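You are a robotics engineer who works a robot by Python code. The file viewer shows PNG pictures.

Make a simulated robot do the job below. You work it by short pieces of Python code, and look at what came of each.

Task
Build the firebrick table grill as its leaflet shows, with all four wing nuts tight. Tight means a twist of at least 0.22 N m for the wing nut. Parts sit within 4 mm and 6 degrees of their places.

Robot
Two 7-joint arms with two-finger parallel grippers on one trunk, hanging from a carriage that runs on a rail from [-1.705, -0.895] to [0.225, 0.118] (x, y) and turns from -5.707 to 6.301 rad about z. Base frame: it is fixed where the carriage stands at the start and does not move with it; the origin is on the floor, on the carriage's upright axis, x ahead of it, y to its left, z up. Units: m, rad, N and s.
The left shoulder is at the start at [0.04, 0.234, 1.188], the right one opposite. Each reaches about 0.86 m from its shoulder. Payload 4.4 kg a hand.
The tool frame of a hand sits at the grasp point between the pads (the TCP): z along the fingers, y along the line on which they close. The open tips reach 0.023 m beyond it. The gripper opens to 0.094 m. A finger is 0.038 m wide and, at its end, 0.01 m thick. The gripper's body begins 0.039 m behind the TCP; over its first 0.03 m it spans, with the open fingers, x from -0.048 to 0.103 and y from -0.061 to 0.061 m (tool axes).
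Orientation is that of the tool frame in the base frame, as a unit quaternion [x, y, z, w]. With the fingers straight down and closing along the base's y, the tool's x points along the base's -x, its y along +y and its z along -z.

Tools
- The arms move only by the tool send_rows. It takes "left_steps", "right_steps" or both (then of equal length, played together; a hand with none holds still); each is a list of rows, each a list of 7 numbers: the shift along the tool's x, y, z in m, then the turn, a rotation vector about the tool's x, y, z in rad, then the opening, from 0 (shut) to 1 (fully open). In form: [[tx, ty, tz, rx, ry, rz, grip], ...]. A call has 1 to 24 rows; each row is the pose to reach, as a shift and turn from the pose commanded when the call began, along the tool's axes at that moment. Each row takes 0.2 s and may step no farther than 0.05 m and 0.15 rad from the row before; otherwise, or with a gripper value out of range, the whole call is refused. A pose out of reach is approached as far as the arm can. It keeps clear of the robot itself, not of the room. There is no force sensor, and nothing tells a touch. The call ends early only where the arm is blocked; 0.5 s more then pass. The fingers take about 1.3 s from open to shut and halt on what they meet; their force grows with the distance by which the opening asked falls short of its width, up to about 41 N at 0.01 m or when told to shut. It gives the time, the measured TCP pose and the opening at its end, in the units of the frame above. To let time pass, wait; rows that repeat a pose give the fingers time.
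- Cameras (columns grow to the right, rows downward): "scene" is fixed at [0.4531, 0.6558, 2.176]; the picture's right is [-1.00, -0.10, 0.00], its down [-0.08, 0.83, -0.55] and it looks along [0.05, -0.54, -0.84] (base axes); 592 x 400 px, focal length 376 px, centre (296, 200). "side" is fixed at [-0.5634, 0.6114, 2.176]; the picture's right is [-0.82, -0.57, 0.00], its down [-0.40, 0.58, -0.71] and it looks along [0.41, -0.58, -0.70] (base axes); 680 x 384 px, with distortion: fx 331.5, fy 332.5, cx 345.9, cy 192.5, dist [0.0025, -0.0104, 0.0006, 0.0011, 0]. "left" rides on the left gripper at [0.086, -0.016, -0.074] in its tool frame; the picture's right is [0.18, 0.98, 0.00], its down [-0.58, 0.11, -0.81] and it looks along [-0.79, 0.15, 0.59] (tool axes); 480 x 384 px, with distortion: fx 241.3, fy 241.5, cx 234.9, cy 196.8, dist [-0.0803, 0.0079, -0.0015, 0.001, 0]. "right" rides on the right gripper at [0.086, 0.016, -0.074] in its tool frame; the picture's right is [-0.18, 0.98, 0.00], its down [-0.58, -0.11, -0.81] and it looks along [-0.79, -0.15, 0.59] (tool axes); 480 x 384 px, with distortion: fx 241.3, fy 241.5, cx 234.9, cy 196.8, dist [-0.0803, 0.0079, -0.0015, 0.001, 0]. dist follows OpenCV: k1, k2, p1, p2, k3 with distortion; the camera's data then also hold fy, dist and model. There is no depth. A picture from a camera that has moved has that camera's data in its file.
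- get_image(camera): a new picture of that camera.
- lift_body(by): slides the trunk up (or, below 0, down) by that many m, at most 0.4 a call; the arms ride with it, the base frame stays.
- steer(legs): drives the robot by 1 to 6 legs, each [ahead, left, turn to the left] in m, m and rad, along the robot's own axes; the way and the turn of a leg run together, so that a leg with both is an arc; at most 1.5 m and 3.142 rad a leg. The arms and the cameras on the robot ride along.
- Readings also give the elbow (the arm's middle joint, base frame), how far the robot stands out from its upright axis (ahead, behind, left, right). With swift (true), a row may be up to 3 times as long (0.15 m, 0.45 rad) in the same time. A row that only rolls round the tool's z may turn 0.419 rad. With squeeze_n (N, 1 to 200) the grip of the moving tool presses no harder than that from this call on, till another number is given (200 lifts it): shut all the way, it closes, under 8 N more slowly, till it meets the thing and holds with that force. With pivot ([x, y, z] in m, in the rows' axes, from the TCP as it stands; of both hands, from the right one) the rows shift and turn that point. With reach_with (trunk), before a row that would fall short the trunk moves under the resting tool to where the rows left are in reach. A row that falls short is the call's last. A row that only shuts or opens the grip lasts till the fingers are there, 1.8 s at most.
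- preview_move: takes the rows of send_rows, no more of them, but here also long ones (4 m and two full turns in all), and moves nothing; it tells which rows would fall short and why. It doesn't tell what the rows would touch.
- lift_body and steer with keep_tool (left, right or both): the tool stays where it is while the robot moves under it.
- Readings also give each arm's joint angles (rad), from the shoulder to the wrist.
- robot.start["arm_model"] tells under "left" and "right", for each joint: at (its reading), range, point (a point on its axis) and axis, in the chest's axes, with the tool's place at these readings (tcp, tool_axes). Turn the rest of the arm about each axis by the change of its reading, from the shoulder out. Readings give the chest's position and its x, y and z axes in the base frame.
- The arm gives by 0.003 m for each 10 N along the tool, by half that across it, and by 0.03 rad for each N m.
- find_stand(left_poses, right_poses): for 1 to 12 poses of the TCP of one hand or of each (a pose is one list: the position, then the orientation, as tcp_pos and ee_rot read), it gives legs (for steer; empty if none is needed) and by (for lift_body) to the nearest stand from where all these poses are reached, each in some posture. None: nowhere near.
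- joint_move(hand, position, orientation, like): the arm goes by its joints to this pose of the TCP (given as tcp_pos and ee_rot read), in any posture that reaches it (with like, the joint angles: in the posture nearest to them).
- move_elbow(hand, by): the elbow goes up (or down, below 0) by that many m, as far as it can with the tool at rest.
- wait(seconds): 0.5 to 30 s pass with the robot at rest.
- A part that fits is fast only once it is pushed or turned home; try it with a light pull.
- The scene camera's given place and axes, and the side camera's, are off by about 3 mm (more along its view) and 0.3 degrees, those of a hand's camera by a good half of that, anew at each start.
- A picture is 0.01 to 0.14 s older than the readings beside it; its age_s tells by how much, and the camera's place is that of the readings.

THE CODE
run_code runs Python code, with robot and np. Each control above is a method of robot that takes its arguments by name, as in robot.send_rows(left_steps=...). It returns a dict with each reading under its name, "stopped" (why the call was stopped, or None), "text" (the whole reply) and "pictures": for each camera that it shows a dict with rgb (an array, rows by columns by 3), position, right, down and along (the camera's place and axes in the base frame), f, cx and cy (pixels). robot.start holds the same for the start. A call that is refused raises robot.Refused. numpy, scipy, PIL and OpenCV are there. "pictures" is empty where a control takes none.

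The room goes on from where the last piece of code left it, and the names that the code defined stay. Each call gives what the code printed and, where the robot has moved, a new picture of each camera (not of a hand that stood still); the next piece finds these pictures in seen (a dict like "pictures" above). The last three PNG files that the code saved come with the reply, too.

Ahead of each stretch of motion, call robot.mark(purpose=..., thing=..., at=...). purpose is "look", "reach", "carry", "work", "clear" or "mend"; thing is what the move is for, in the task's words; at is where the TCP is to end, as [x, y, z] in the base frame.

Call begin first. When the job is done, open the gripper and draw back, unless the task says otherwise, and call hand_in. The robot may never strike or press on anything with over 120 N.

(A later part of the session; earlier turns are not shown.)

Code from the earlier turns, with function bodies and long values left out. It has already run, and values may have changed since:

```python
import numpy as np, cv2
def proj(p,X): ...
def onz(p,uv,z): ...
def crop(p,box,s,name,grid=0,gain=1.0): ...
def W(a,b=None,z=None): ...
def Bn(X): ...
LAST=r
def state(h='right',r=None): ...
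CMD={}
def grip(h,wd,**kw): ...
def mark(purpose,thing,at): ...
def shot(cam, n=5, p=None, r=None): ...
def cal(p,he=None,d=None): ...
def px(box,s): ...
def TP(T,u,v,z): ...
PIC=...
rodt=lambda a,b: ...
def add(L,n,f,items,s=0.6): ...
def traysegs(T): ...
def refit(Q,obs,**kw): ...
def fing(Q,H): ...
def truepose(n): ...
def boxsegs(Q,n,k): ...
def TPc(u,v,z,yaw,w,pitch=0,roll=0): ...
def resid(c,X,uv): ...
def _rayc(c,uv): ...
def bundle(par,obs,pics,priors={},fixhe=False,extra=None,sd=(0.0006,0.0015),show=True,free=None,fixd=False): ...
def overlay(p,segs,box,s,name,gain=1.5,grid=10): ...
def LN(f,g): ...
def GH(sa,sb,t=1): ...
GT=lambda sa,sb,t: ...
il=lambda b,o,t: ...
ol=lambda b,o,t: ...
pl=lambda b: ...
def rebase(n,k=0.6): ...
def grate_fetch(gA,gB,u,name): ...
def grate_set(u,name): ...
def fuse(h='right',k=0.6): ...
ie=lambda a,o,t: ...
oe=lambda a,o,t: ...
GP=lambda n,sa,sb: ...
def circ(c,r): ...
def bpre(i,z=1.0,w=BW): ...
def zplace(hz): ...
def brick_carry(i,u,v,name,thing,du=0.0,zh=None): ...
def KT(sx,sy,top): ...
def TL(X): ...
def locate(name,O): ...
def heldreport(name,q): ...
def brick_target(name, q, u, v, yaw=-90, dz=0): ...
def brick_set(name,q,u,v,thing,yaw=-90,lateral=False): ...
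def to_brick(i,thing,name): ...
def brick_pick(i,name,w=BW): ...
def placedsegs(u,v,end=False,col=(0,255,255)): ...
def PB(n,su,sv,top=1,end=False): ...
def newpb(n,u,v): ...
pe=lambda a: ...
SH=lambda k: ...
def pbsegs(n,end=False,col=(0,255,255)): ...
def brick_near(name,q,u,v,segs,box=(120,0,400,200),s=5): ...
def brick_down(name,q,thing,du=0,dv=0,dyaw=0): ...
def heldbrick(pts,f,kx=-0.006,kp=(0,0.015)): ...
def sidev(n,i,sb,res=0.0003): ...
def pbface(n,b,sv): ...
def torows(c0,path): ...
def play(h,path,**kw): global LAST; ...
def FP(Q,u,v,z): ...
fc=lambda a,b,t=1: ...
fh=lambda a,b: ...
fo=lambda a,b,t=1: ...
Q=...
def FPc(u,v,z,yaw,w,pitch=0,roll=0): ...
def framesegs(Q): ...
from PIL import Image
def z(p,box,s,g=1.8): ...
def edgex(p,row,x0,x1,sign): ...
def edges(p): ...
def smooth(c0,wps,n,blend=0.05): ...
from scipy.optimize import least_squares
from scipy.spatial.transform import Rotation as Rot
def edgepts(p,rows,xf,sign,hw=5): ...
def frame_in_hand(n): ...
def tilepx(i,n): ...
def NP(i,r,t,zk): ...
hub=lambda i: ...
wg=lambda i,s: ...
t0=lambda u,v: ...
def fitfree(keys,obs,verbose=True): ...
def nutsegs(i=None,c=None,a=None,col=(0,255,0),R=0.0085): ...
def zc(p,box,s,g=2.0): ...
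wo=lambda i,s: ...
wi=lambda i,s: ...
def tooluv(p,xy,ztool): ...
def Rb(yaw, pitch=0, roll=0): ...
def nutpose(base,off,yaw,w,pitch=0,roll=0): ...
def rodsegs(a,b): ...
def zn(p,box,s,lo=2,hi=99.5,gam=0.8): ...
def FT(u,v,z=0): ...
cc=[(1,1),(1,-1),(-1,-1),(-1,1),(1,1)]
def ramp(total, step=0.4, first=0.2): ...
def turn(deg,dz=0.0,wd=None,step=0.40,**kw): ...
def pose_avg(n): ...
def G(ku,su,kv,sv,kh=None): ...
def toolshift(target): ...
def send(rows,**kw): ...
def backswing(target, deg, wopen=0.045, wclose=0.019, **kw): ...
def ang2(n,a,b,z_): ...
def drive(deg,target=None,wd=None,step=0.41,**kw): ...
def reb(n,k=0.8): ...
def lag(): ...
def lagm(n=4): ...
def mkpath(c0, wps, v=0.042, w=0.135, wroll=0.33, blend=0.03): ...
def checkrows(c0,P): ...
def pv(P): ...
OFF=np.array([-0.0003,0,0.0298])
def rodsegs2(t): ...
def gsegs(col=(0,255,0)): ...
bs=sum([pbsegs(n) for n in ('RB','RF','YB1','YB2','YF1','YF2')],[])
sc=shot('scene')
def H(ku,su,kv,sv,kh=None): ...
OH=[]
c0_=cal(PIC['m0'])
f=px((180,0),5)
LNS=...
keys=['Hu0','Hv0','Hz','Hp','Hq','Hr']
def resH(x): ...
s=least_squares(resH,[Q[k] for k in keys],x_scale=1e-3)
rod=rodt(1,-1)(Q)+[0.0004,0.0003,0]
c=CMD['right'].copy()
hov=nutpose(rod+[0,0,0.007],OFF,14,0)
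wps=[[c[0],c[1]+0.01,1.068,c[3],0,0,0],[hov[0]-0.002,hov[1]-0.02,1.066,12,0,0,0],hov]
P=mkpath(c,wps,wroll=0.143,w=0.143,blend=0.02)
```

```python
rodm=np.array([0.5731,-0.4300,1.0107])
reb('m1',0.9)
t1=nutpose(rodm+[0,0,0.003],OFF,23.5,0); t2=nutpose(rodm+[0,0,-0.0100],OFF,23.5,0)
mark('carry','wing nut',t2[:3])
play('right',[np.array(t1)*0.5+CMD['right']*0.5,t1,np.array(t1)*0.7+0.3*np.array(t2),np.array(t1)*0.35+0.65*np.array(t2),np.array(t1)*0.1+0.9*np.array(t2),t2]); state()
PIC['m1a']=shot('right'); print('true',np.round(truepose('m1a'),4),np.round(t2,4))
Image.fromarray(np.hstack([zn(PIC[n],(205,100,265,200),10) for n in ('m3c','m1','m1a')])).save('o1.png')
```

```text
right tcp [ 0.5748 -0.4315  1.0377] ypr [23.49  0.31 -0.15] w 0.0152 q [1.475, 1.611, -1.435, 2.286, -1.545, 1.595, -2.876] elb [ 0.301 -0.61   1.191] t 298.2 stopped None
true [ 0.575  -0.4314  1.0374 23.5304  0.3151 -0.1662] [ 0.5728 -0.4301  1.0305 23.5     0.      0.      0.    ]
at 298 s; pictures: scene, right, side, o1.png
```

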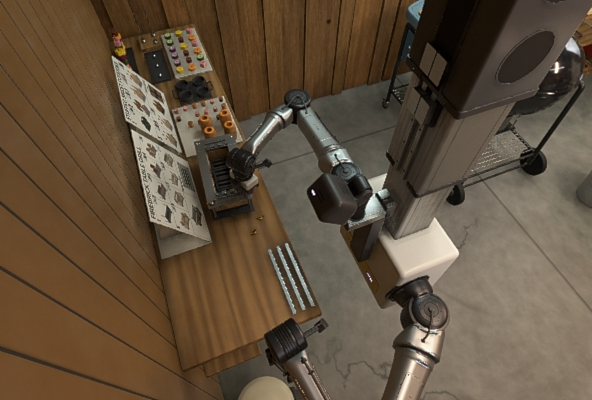

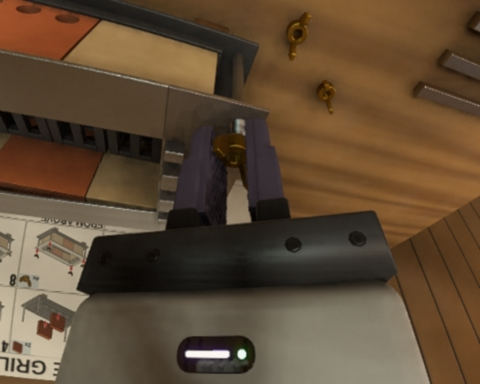

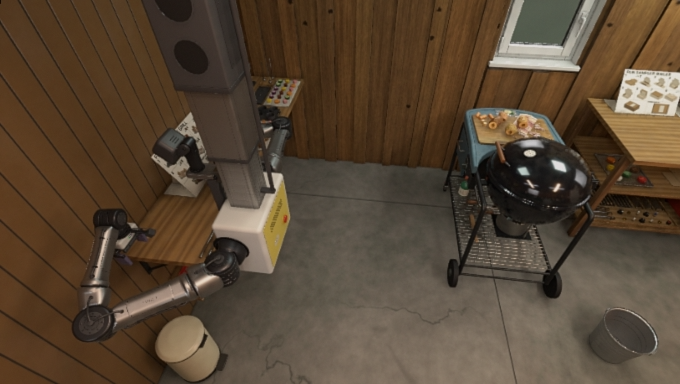

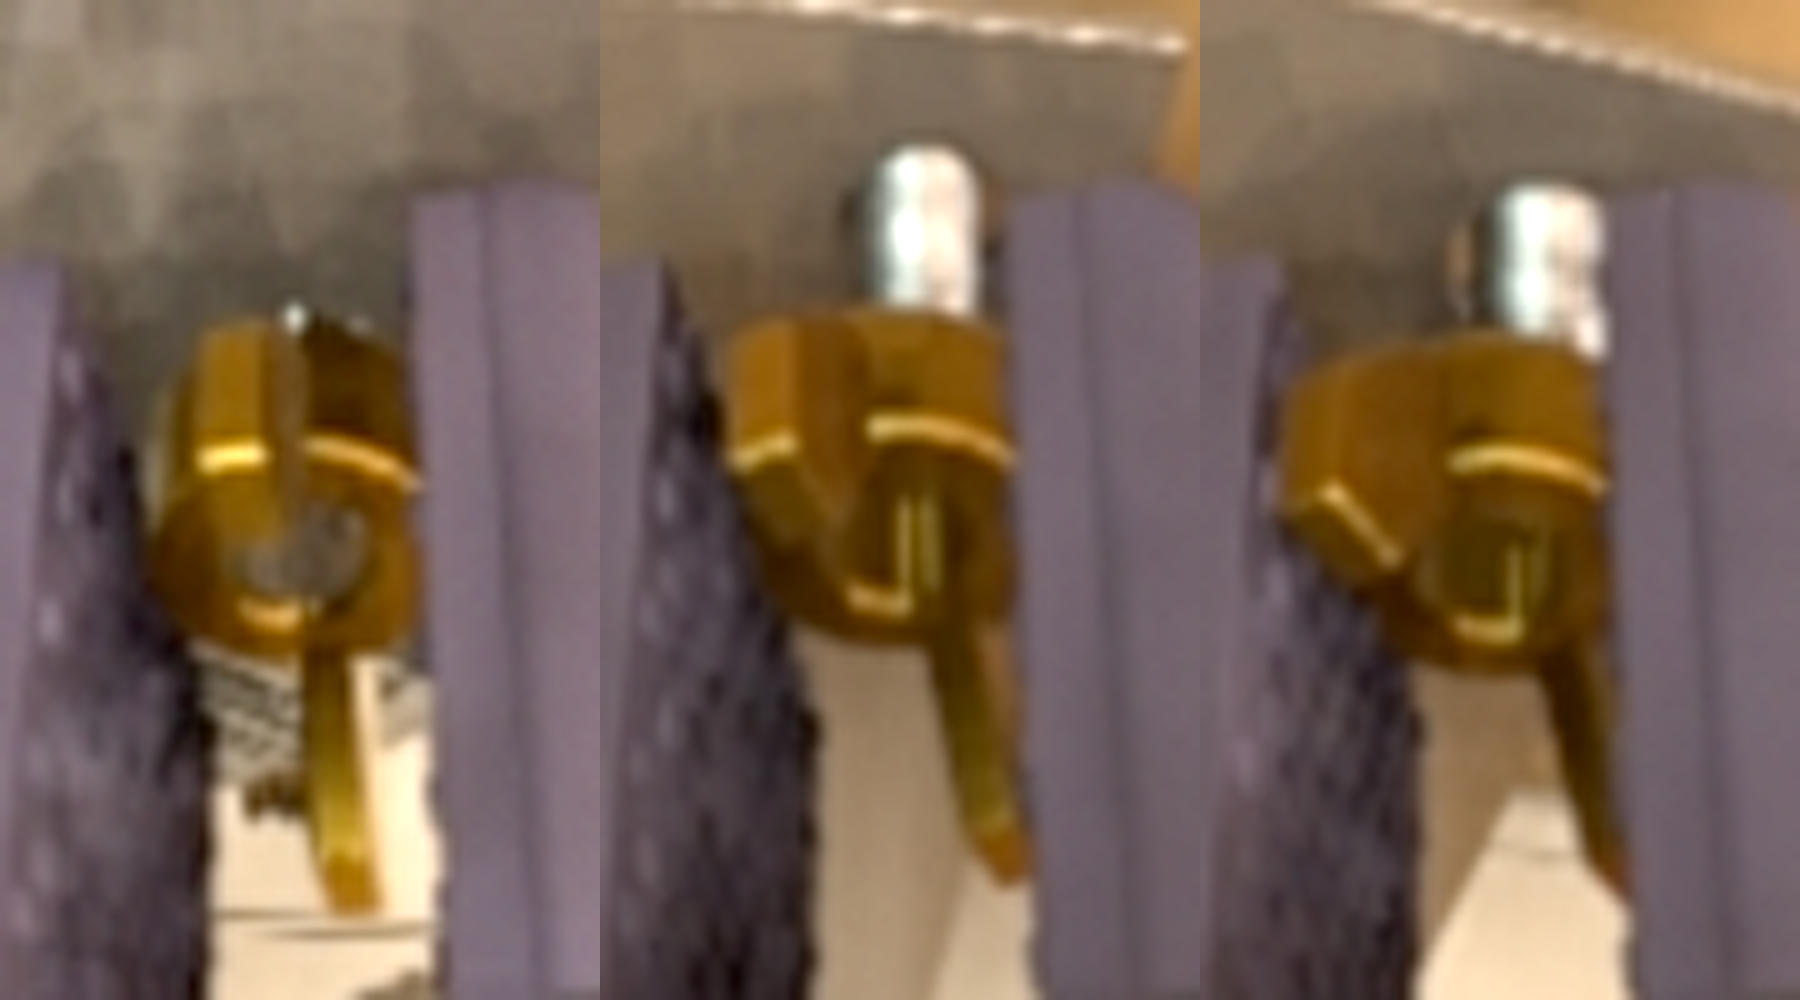

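```python
c=CMD['right']; tp=truepose('m1a'); c[:2]+=0.8*(tp[:2]-c[:2])
mark('mend','wing nut',[rodm[0],rodm[1],1.03])
t0_=c.copy(); t0_[2]=1.0405
t1=np.array(nutpose(rodm+[0,0,0.003],[-0.0003,0,0.027],23.5,0))
play('right',[t0_,t1,t1]); state()
PIC['m1b']=shot('right'); print('true',np.round(truepose('m1b'),4),np.round(t1,4))
Image.fromarray(np.hstack([zn(PIC[n],(205,100,265,200),10) for n in ('m1','m1a','m1b')])).save('o1.png')
overlay(PIC['m1b'],rodsegs2(rodm),(205,100,265,200),10,'o2.png',grid=10)
```

```text
right tcp [ 0.5726 -0.4308  1.0427] ypr [23.39  0.11 -0.31] w 0.0152 q [1.482, 1.614, -1.421, 2.295, -1.534, 1.613, -2.871] elb [ 0.3   -0.607  1.188] t 299.0 stopped None
true [ 0.5721 -0.4307  1.0423 23.4758  0.1968 -0.3141] [ 0.5728 -0.4301  1.0407 23.5     0.      0.      0.    ]
at 299 s; pictures: scene, right, side, o1.png, o2.png
```

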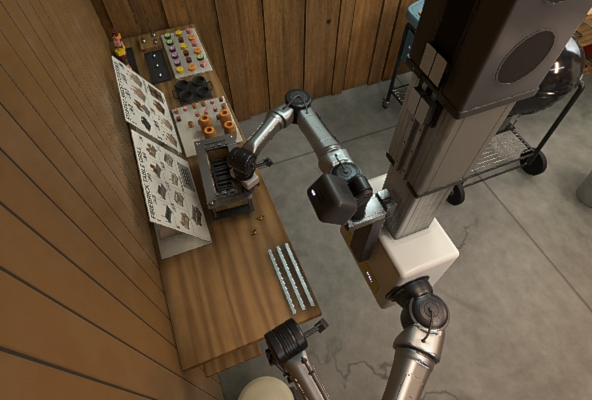

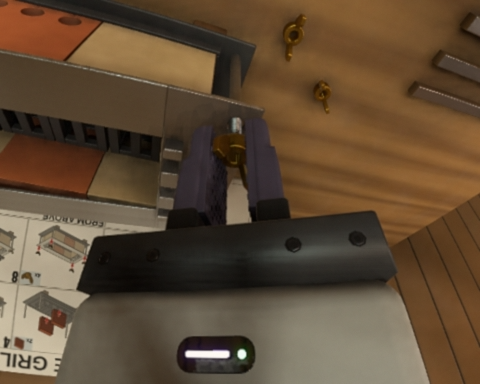

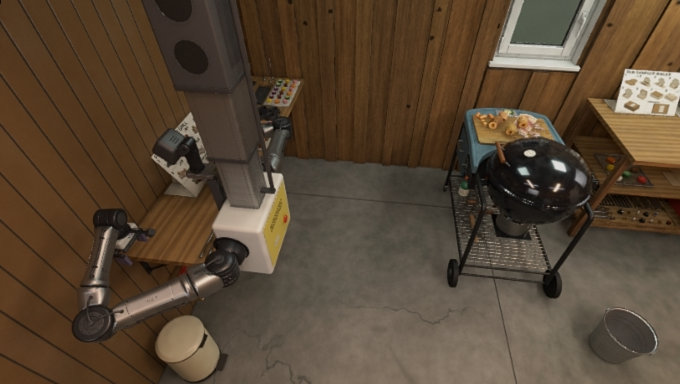

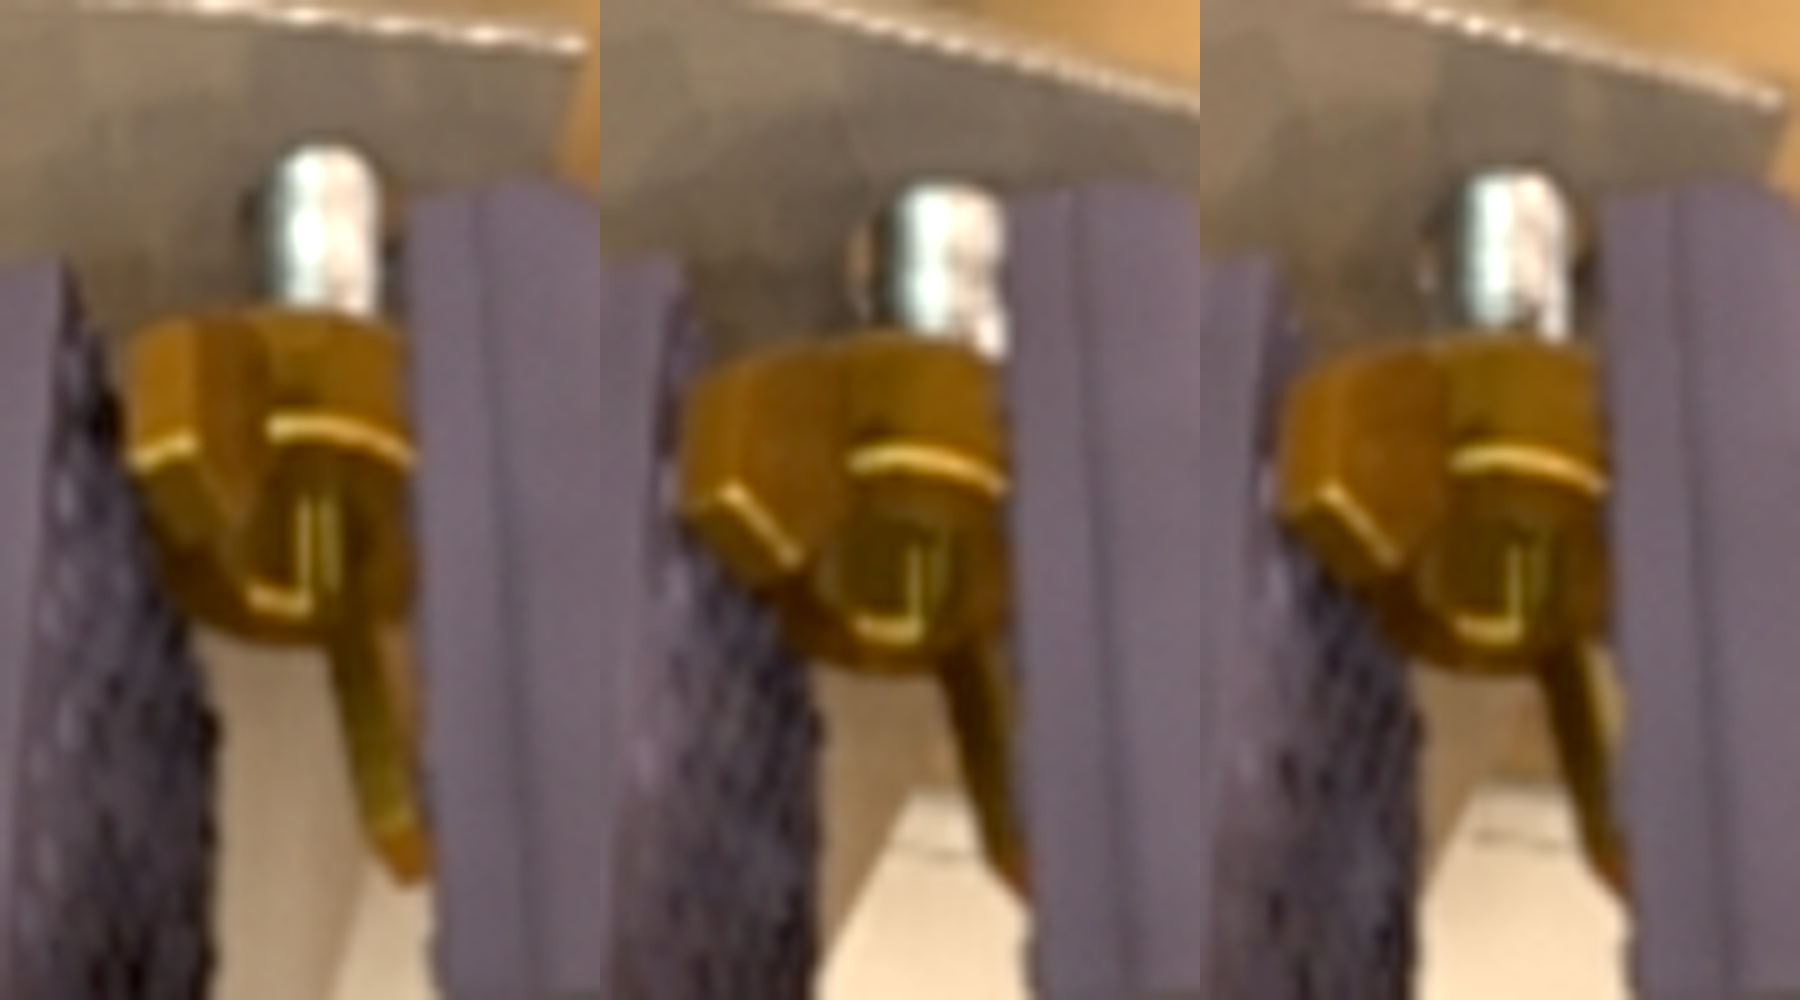

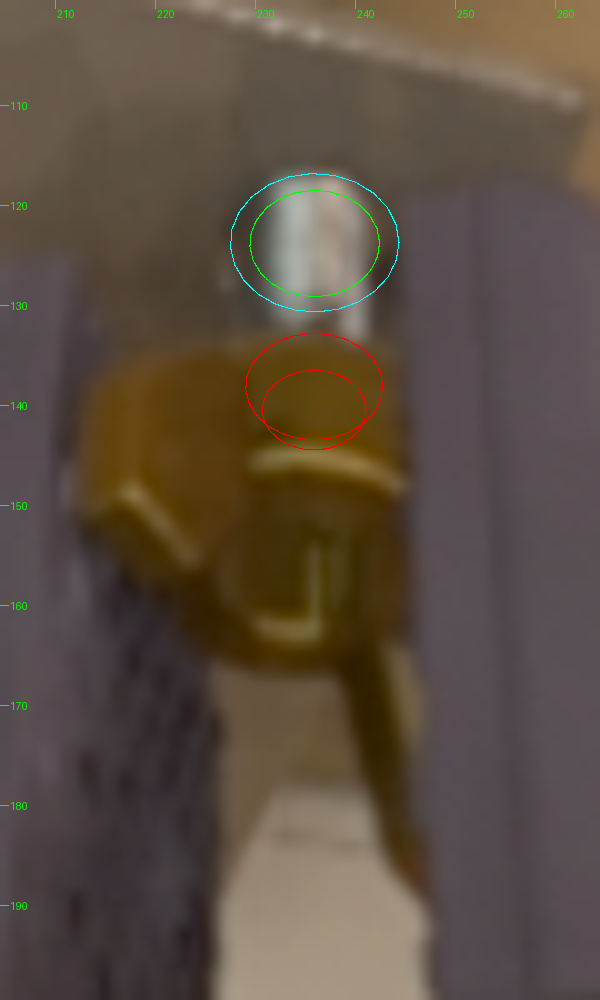

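```python
OFF=np.array([0.0001,0,0.0274])
reb('m1b',0.7)
t1=np.array(nutpose(rodm+[0,0,0.002],OFF,23.5,0)); t2=np.array(nutpose(rodm+[0,0,-0.003],OFF,23.5,0))
play('right',[t1,(t1+t2)/2,t2]); state()
PIC['m1c']=shot('right'); tp=truepose('m1c'); print('true',np.round(tp,4),np.round(t2,4))
if tp[2]-t2[2]<0.0017 and np.linalg.norm(tp[:2]-t2[:2])<0.0014:
    t3=np.array(nutpose(rodm+[0,0,-0.0102],OFF,23.5,0))
    play('right',[t2*0.6+0.4*t3,t2*0.2+0.8*t3,t3]); state()
    PIC['m1d']=shot('right'); tp=truepose('m1d'); print('true',np.round(tp,4),np.round(t3,4))
else: PIC['m1d']=PIC['m1c']
Image.fromarray(np.hstack([zn(PIC[n],(205,100,265,200),10) for n in ('m3c','m1c','m1d')])).save('o1.png')
```

```text
right tcp [ 0.5746 -0.4302  1.0342] ypr [23.39  0.   -0.26] w 0.0152 q [1.466, 1.609, -1.431, 2.293, -1.55, 1.593, -2.869] elb [ 0.3   -0.609  1.191] t 300.0 stopped None
true [ 0.574  -0.4294  1.0347 23.3946  0.0968 -0.2533] [ 0.5732 -0.43    1.0351 23.5     0.      0.      0.    ]
right tcp [ 0.5746 -0.4297  1.027 ] ypr [23.39  0.11 -0.31] w 0.0155 q [1.452, 1.611, -1.442, 2.293, -1.567, 1.573, -2.871] elb [ 0.301 -0.61   1.191] t 301.1 stopped None
true [ 0.5742 -0.4296  1.0278 23.4145  0.1911 -0.2873] [ 0.5732 -0.43    1.0279 23.5     0.      0.      0.    ]
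at 301 s; pictures: scene, right, side, o1.png
```

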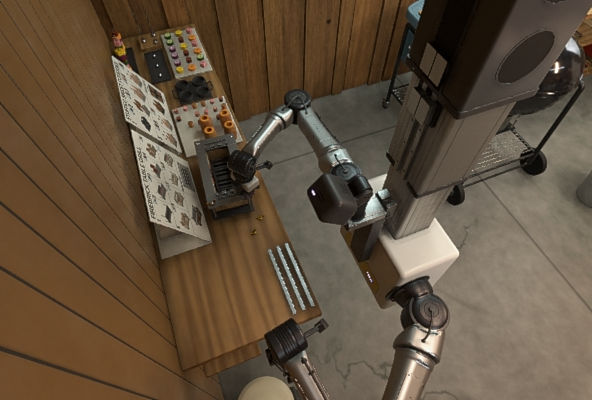

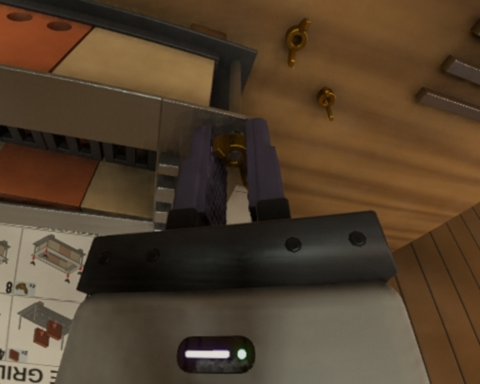

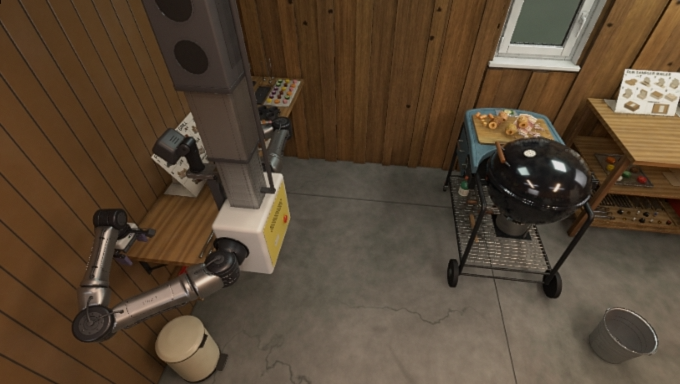

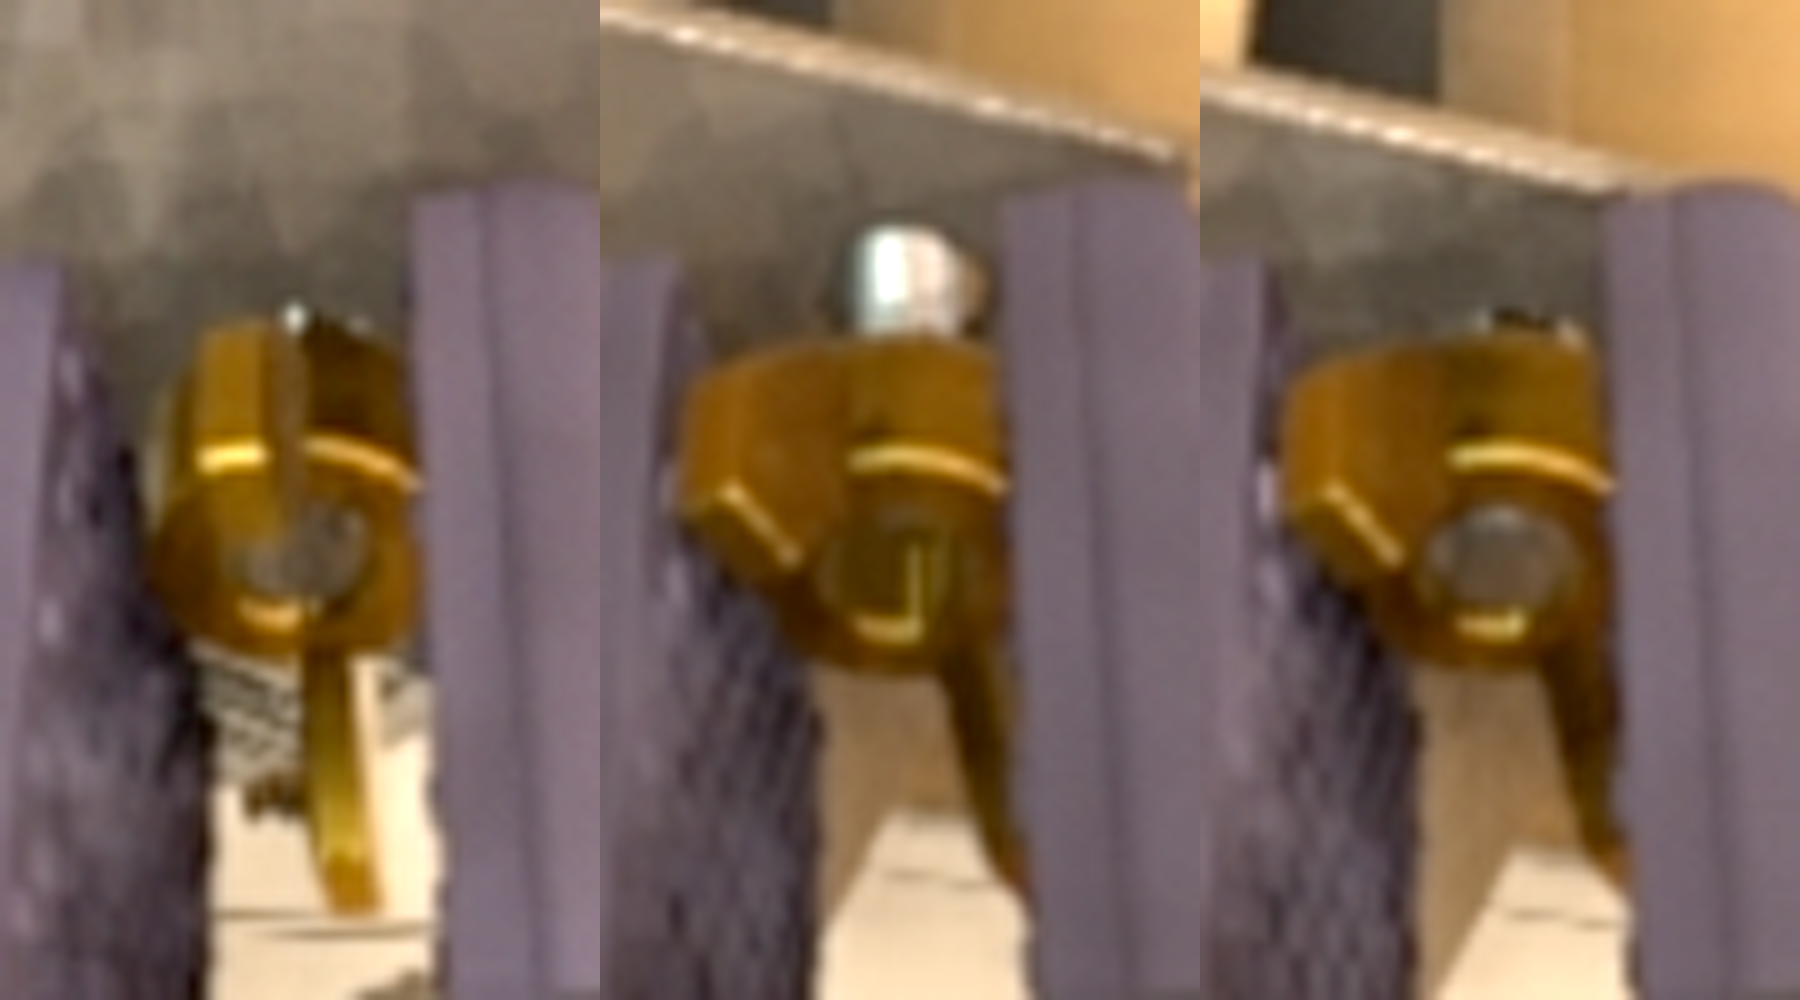

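```python
mark('work','wing nut',[rodm[0],rodm[1],1.031])
reb('m1d',0.5)
c=CMD['right']; 
drive(331,[rodm[0]+0.0002,rodm[1]+0.0001,c[2]-0.0015],squeeze_n=15)
PIC['m1e']=shot('right'); tp=truepose('m1e'); print('true',np.round(tp,4),np.round(c,4))
Image.fromarray(np.hstack([zn(PIC[n],(205,100,265,200),10) for n in ('m3d','m1d','m1e')])).save('o1.png')
```

```text
right tcp [ 0.5739 -0.4302  1.0266] ypr [52.65 -0.    0.  ] w 0.0154 q [1.253, 1.613, -1.241, 2.29, -1.553, 1.573, 2.902] elb [ 0.3   -0.612  1.187] t 304.6 stopped None
true [ 0.5742 -0.4301  1.0271 52.6851 -0.0153  0.0145] [   0.5733   -0.4299    1.0264 -307.5       0.        0.        0.    ]
at 305 s; pictures: scene, right, side, o1.png
```

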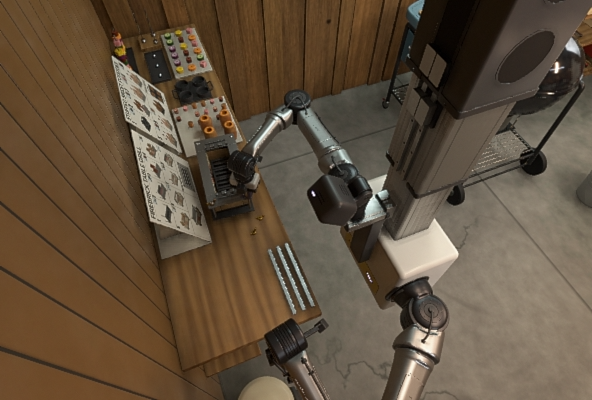

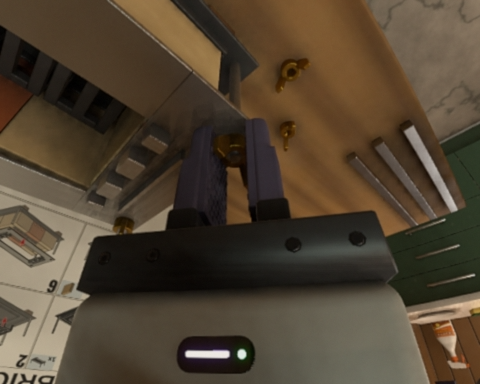

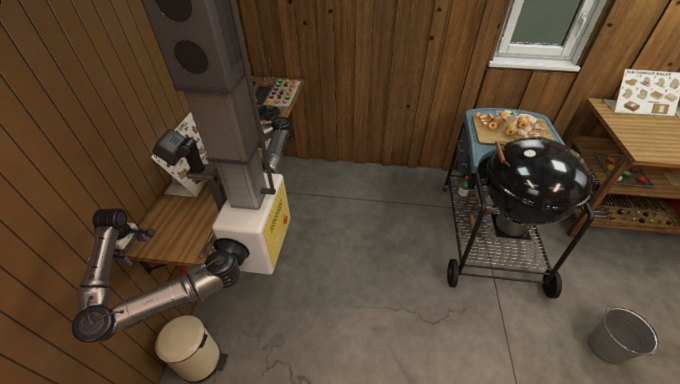

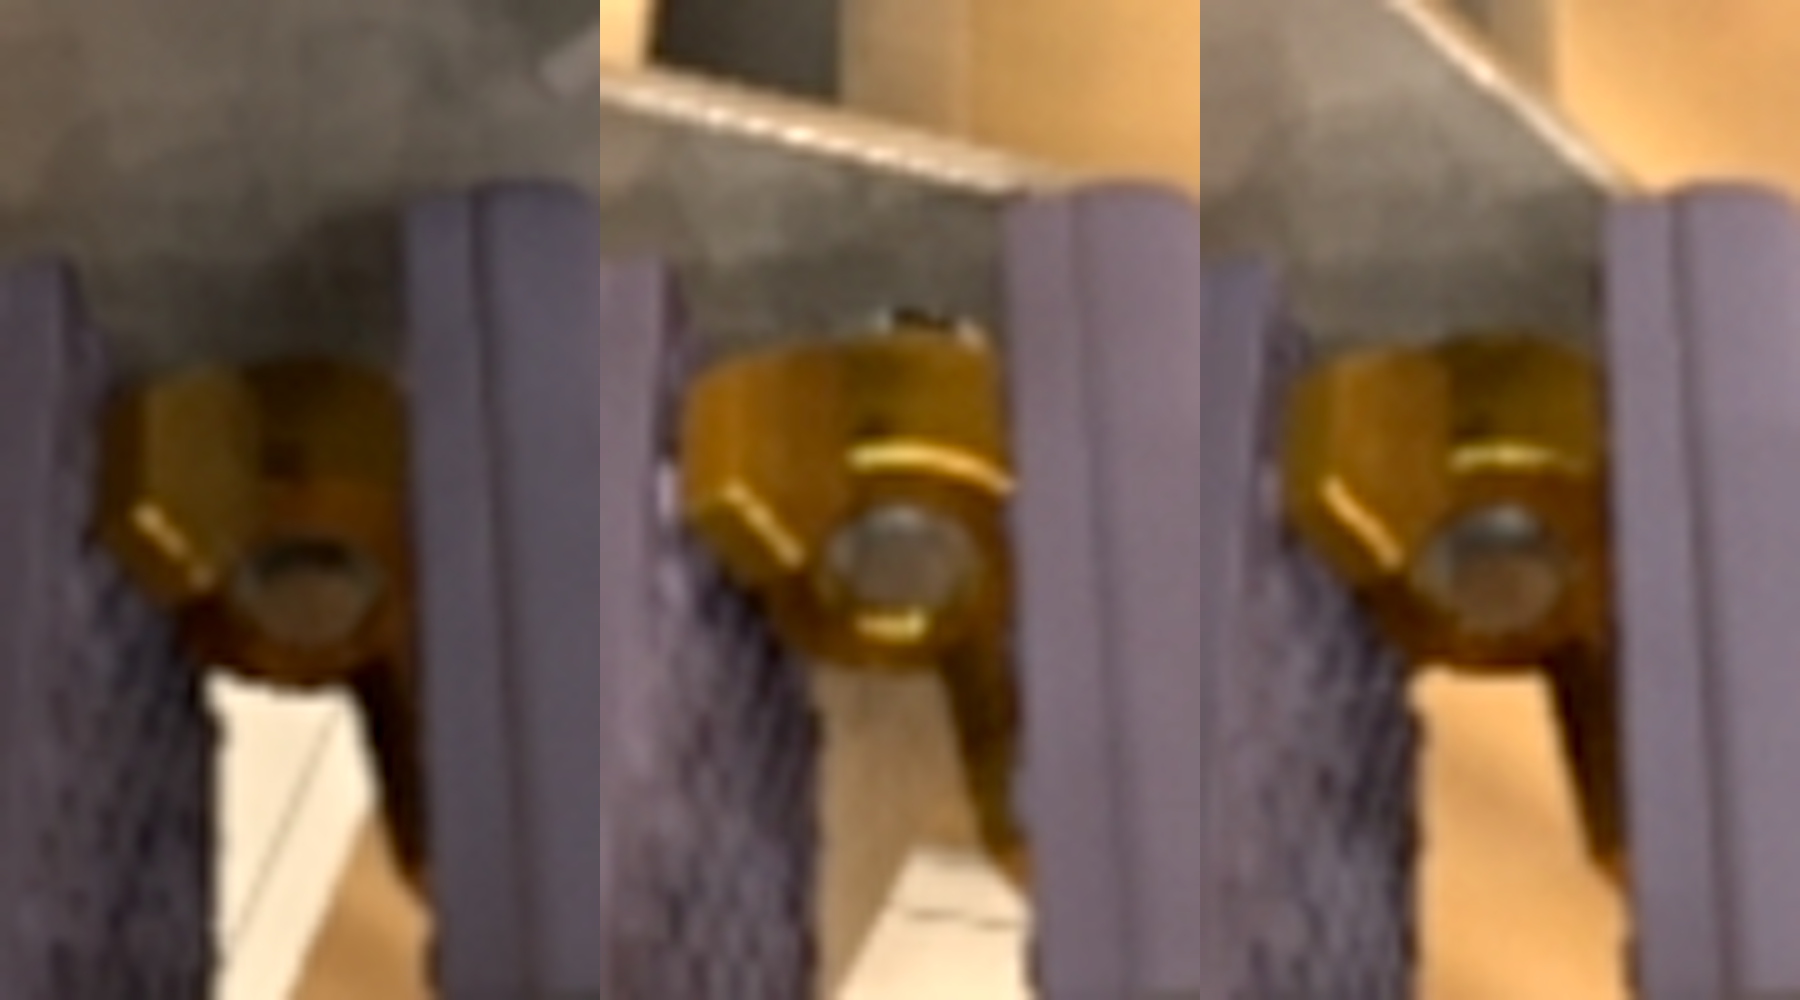

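```python
for n,xy in (('m1d',(205+30.3-0.5,100+56.8-0.5)),('m1e',(205+30.5-0.5,100+59.0-0.5))): print(np.round(Bn(onz(cal(PIC[n]),np.array(xy),1.0107)),4))
def backswing(target,deg,wopen=0.045,wclose=0.019,rise=False,**kw):
    d=toolshift(target); a=-np.radians(deg); s=ramp(a,0.41); g=wopen/0.094
    rows=[[0,0,0,0,0,0,g]]+([[*d,0,0,0,g]] if rise else [])+[[*(d*(1 if rise else min(1,(i+1)/4))),0,0,a*k,g] for i,k in enumerate(s)]
    if wclose is not None: rows.append([*d,0,0,a,wclose/0.094])
    r=send(rows,**kw); c=CMD['right']; c[:3]=target[:3]; c[3]+=deg; c[6]=wopen if wclose is None else wclose
    return r
def softreb(k=0.4):
    X=Bn(np.array(LAST['right_tcp_pos'])); CMD['right'][:3]+=k*(X-CMD['right'][:3])
AX={'nb':np.array([0.7093,-0.4420]),'nf':np.array([0.5735,-0.4300])}
ax=[*AX['nf'],1.0318]
reb('m1e',0.6)
backswing(ax,331,rise=True); softreb()
drive(331,ax); softreb()
PIC['m1f']=shot('right')
backswing(ax,331); softreb()
drive(331,ax); softreb()
PIC['m1g']=shot('right')
Image.fromarray(np.hstack([zn(PIC[n],(205,100,265,200),8) for n in ('m3g','m1f','m3j','m1g')])).save('o1.png')
```

```text
[ 0.5736 -0.4299  1.0107]
[ 0.5744 -0.4299  1.0107]
right tcp [ 0.5728 -0.4308  1.0316] ypr [23.59  0.06 -0.41] w 0.0195 q [1.051, 1.62, -1.028, 2.295, -1.543, 1.574, -2.875] elb [ 0.3   -0.612  1.189] t 311.6 stopped None
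right tcp [ 0.5728 -0.4296  1.0318] ypr [52.49 -0.13 -0.34] w 0.0195 q [0.88, 1.621, -0.862, 2.295, -1.539, 1.564, 2.908] elb [ 0.301 -0.608  1.196] t 315.2 stopped None
right tcp [ 0.5737 -0.4311  1.0313] ypr [23.64  0.1  -0.05] w 0.0199 q [0.761, 1.632, -0.75, 2.29, -1.531, 1.548, -2.878] elb [ 0.299 -0.611  1.198] t 322.0 stopped None
right tcp [ 0.5733 -0.4294  1.0335] ypr [52.49 -0.12 -0.5 ] w 0.0189 q [0.649, 1.639, -0.642, 2.297, -1.532, 1.541, 2.909] elb [ 0.302 -0.607  1.204] t 325.6 stopped None
at 326 s; pictures: scene, right, side, o1.png
```

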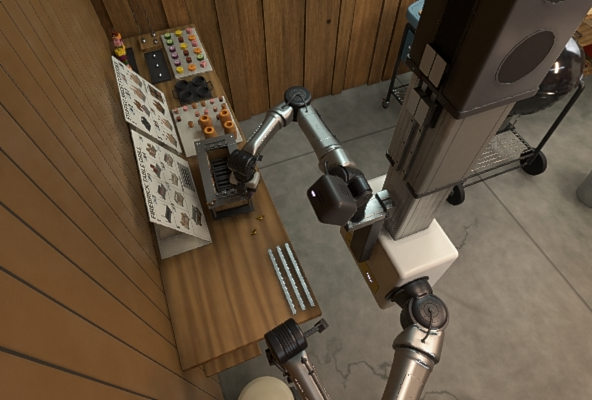

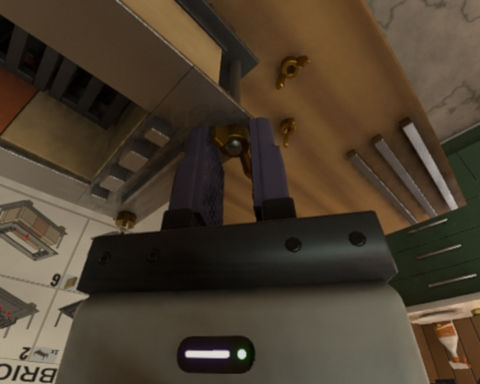

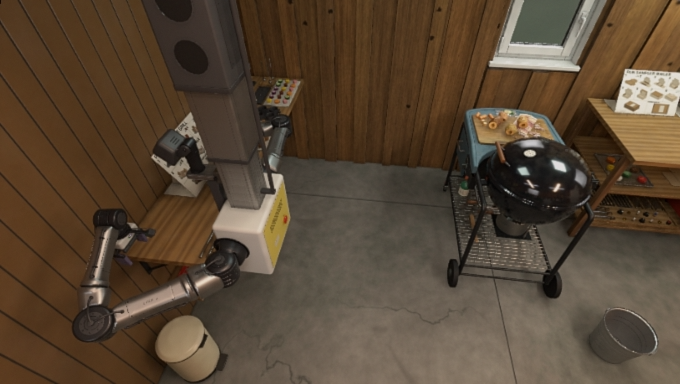

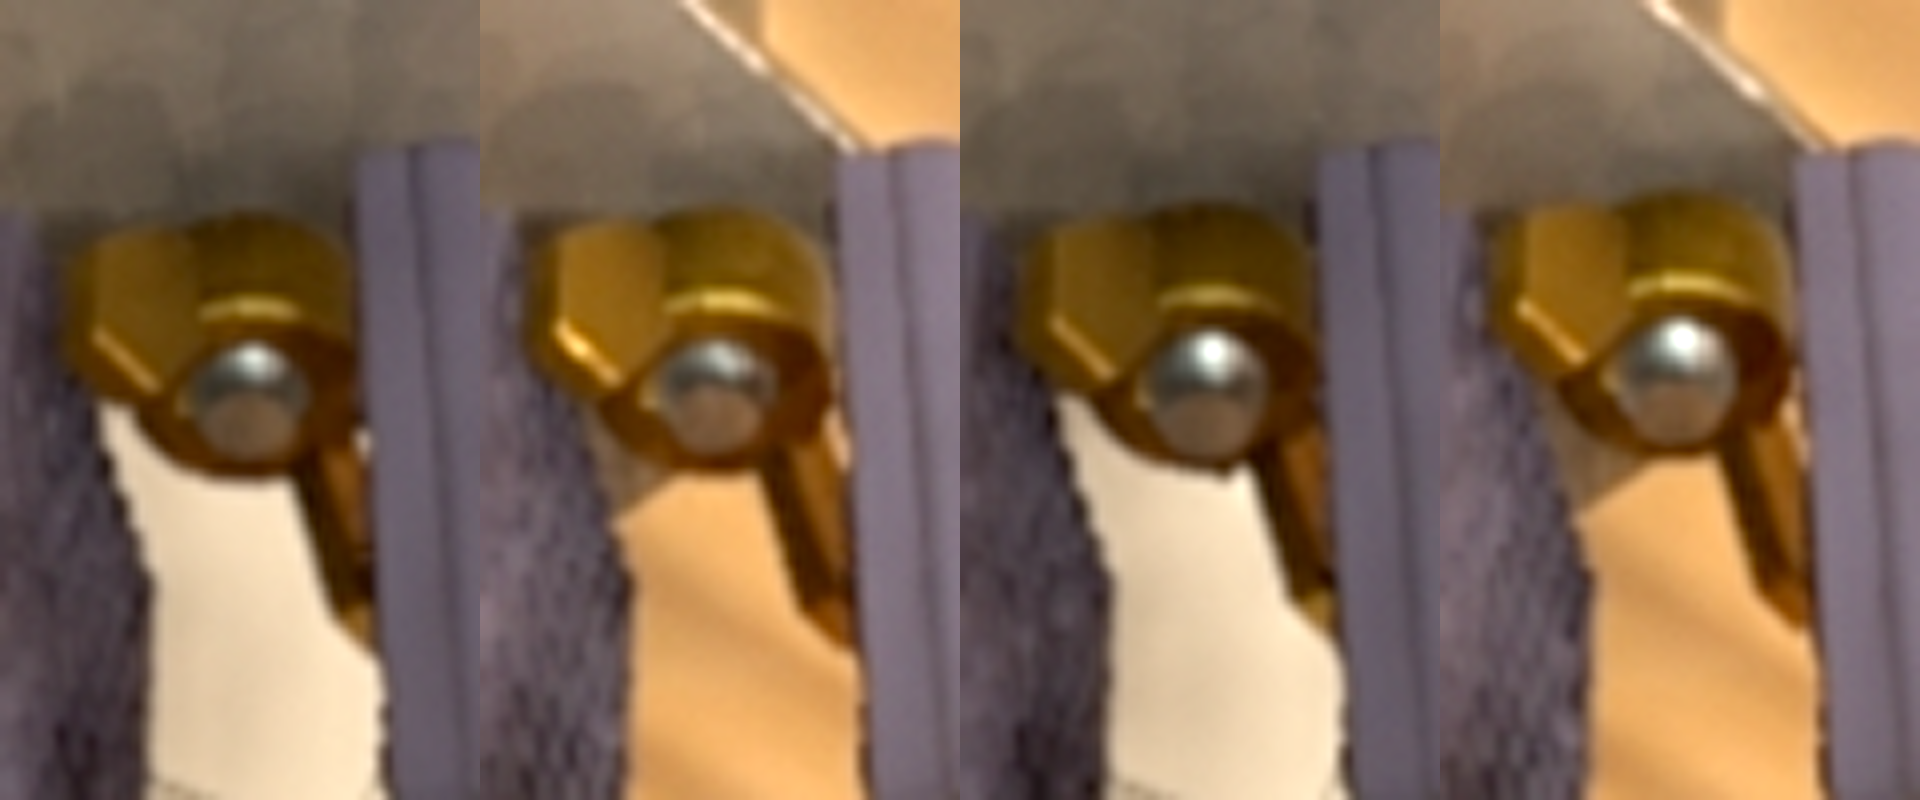

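```python
backswing(ax,331); softreb()
drive(205,ax); softreb()
TOT={'nf':1280}
PIC['m1h']=shot('right'); reb('m1h',0.5)
PSI={'nf':CMD['right'][3]+27,'nb':12.6}
grip('right',0.036)
c=CMD['right'].copy(); print(c)
wps=[[c[0],c[1],1.056,c[3],0,0,0.036],[AX['nb'][0]-0.01,AX['nb'][1],1.06,-170,0,0,0.036],[*AX['nb'],1.047,-170,0,0,0.036]]
P=mkpath(c,wps,wroll=0.143,w=0.143,blend=0.015); print(len(P),pv(P))
mark('mend','wing nut',[*AX['nb'],1.031])
play('right',P); state()
PIC['m3t']=shot('right'); print('true',np.round(truepose('m3t'),4))
overlay(PIC['m3t'],nutsegs(c=np.array([*AX['nb'],0.9948]),a=np.radians(PSI['nb'])),(185,80,285,180),8,'o2.png',grid=10)
```

```text
right tcp [ 0.5733 -0.4301  1.0316] ypr [23.49 -0.1  -0.21] w 0.0178 q [0.623, 1.639, -0.613, 2.292, -1.525, 1.546, -2.876] elb [ 0.298 -0.61   1.201] t 332.6 stopped None
right tcp [ 0.5726 -0.4296  1.0317] ypr [178.43   0.03   0.11] w 0.0191 q [0.567, 1.646, -0.56, 2.292, -1.52, 1.539, 0.703] elb [ 0.302 -0.61   1.202] t 335.0 stopped None
right tcp [ 0.5737 -0.4299  1.0317] ypr [178.43   0.03   0.11] w 0.0366 q [0.567, 1.644, -0.559, 2.292, -1.52, 1.541, 0.707] elb [ 0.301 -0.608  1.201] t 335.9 stopped None
[   0.573    -0.4299    1.0318 -181.5       0.        0.        0.036 ]
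6 every row is in reach
right tcp [ 0.7093 -0.443   1.0471] ypr [-170.03   -0.03    0.25] w 0.0366 q [1.018, 1.206, -0.785, 1.848, -1.693, 1.874, 0.372] elb [ 0.427 -0.577  1.121] t 337.6 stopped None
true [   0.7088   -0.4423    1.047  -170.0434    0.0271    0.2753]
at 338 s; pictures: scene, right, side, o2.png
```

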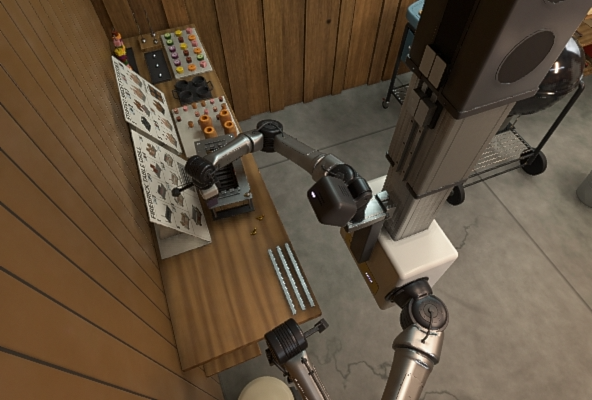

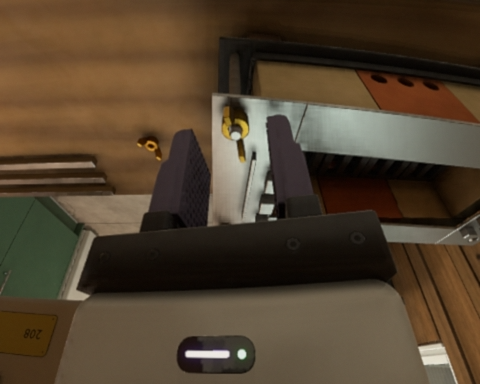

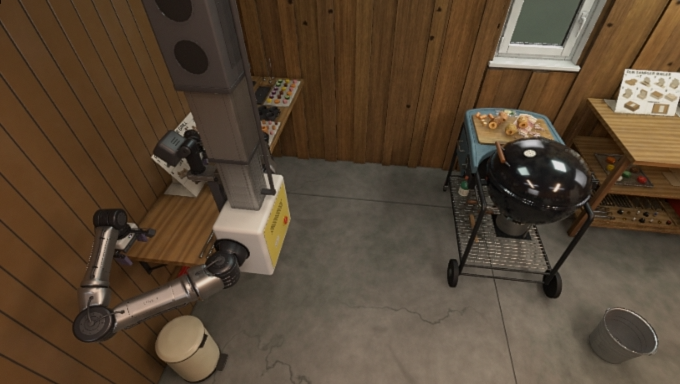

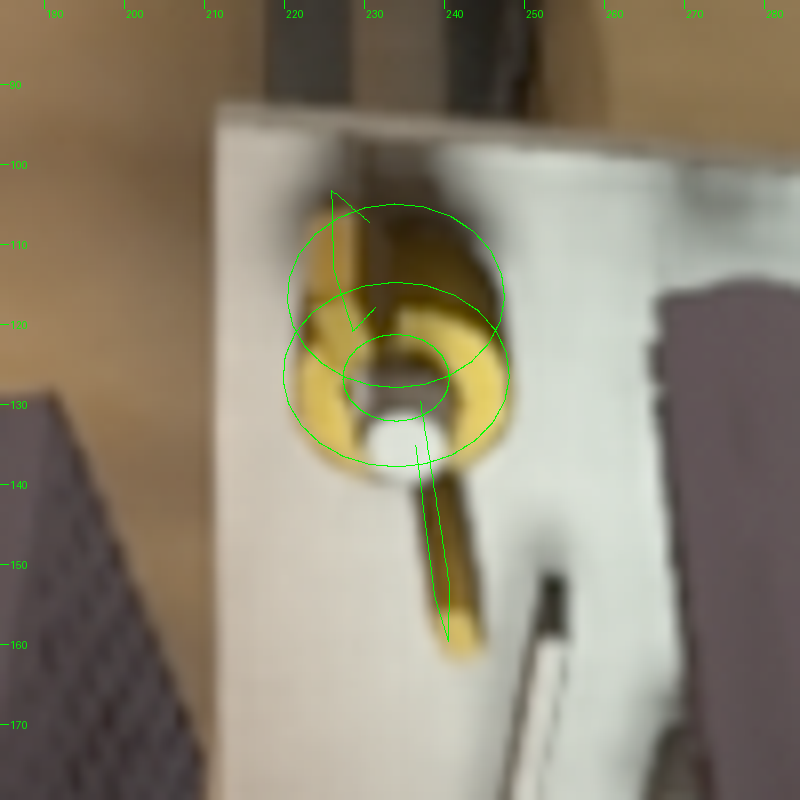

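```python
reb('m3t',0.7)
c=CMD['right']; tgt=np.array([*AX['nb'],1.0318])+Rb(c[3])@np.array([-0.0008,0.0004,0])
d=toolshift(tgt)
send([[*(d*0.6),0,0,0,0.036/0.094],[*d,0,0,0,0.036/0.094],[*d,0,0,0,0.0125/0.094]],squeeze_n=30); c[:3]=tgt; c[6]=0.0125
PIC['m3u']=shot('right')
sc0=shot('scene')
drive(-187,None,step=0.25)
PIC['m3v']=shot('right'); print('true',np.round(truepose('m3v'),4),c)
sc1=shot('scene')
Image.fromarray(np.hstack([zn(PIC[n],(185,100,285,200),8) for n in ('m3u','m3v')])).save('o1.png')
Image.fromarray(np.hstack([zn(p_,(180,120,280,230),9) for p_ in (sc0,sc1)])).save('o2.png')
overlay(PIC['m3v'],gsegs()+bs,(0,0,320,160),5,'o3.png',gain=1.8)
```

```text
right tcp [ 0.7104 -0.443   1.0308] ypr [-170.14    0.      0.36] w 0.0122 q [0.986, 1.213, -0.796, 1.85, -1.709, 1.836, 0.367] elb [ 0.424 -0.578  1.112] t 340.1 stopped None
right tcp [ 0.7095 -0.4419  1.0322] ypr [16.87 -0.15 -0.06] w 0.0129 q [1.035, 1.229, -0.86, 1.852, -1.684, 1.812, -2.89] elb [ 0.422 -0.579  1.118] t 343.6 stopped None
true [ 0.7087 -0.4413  1.0323 16.9205 -0.0751 -0.0905] [ 0.7086 -0.4425  1.0318 17.      0.      0.      0.0125]
at 344 s; pictures: scene, right, side, o1.png, o2.png, o3.png
```

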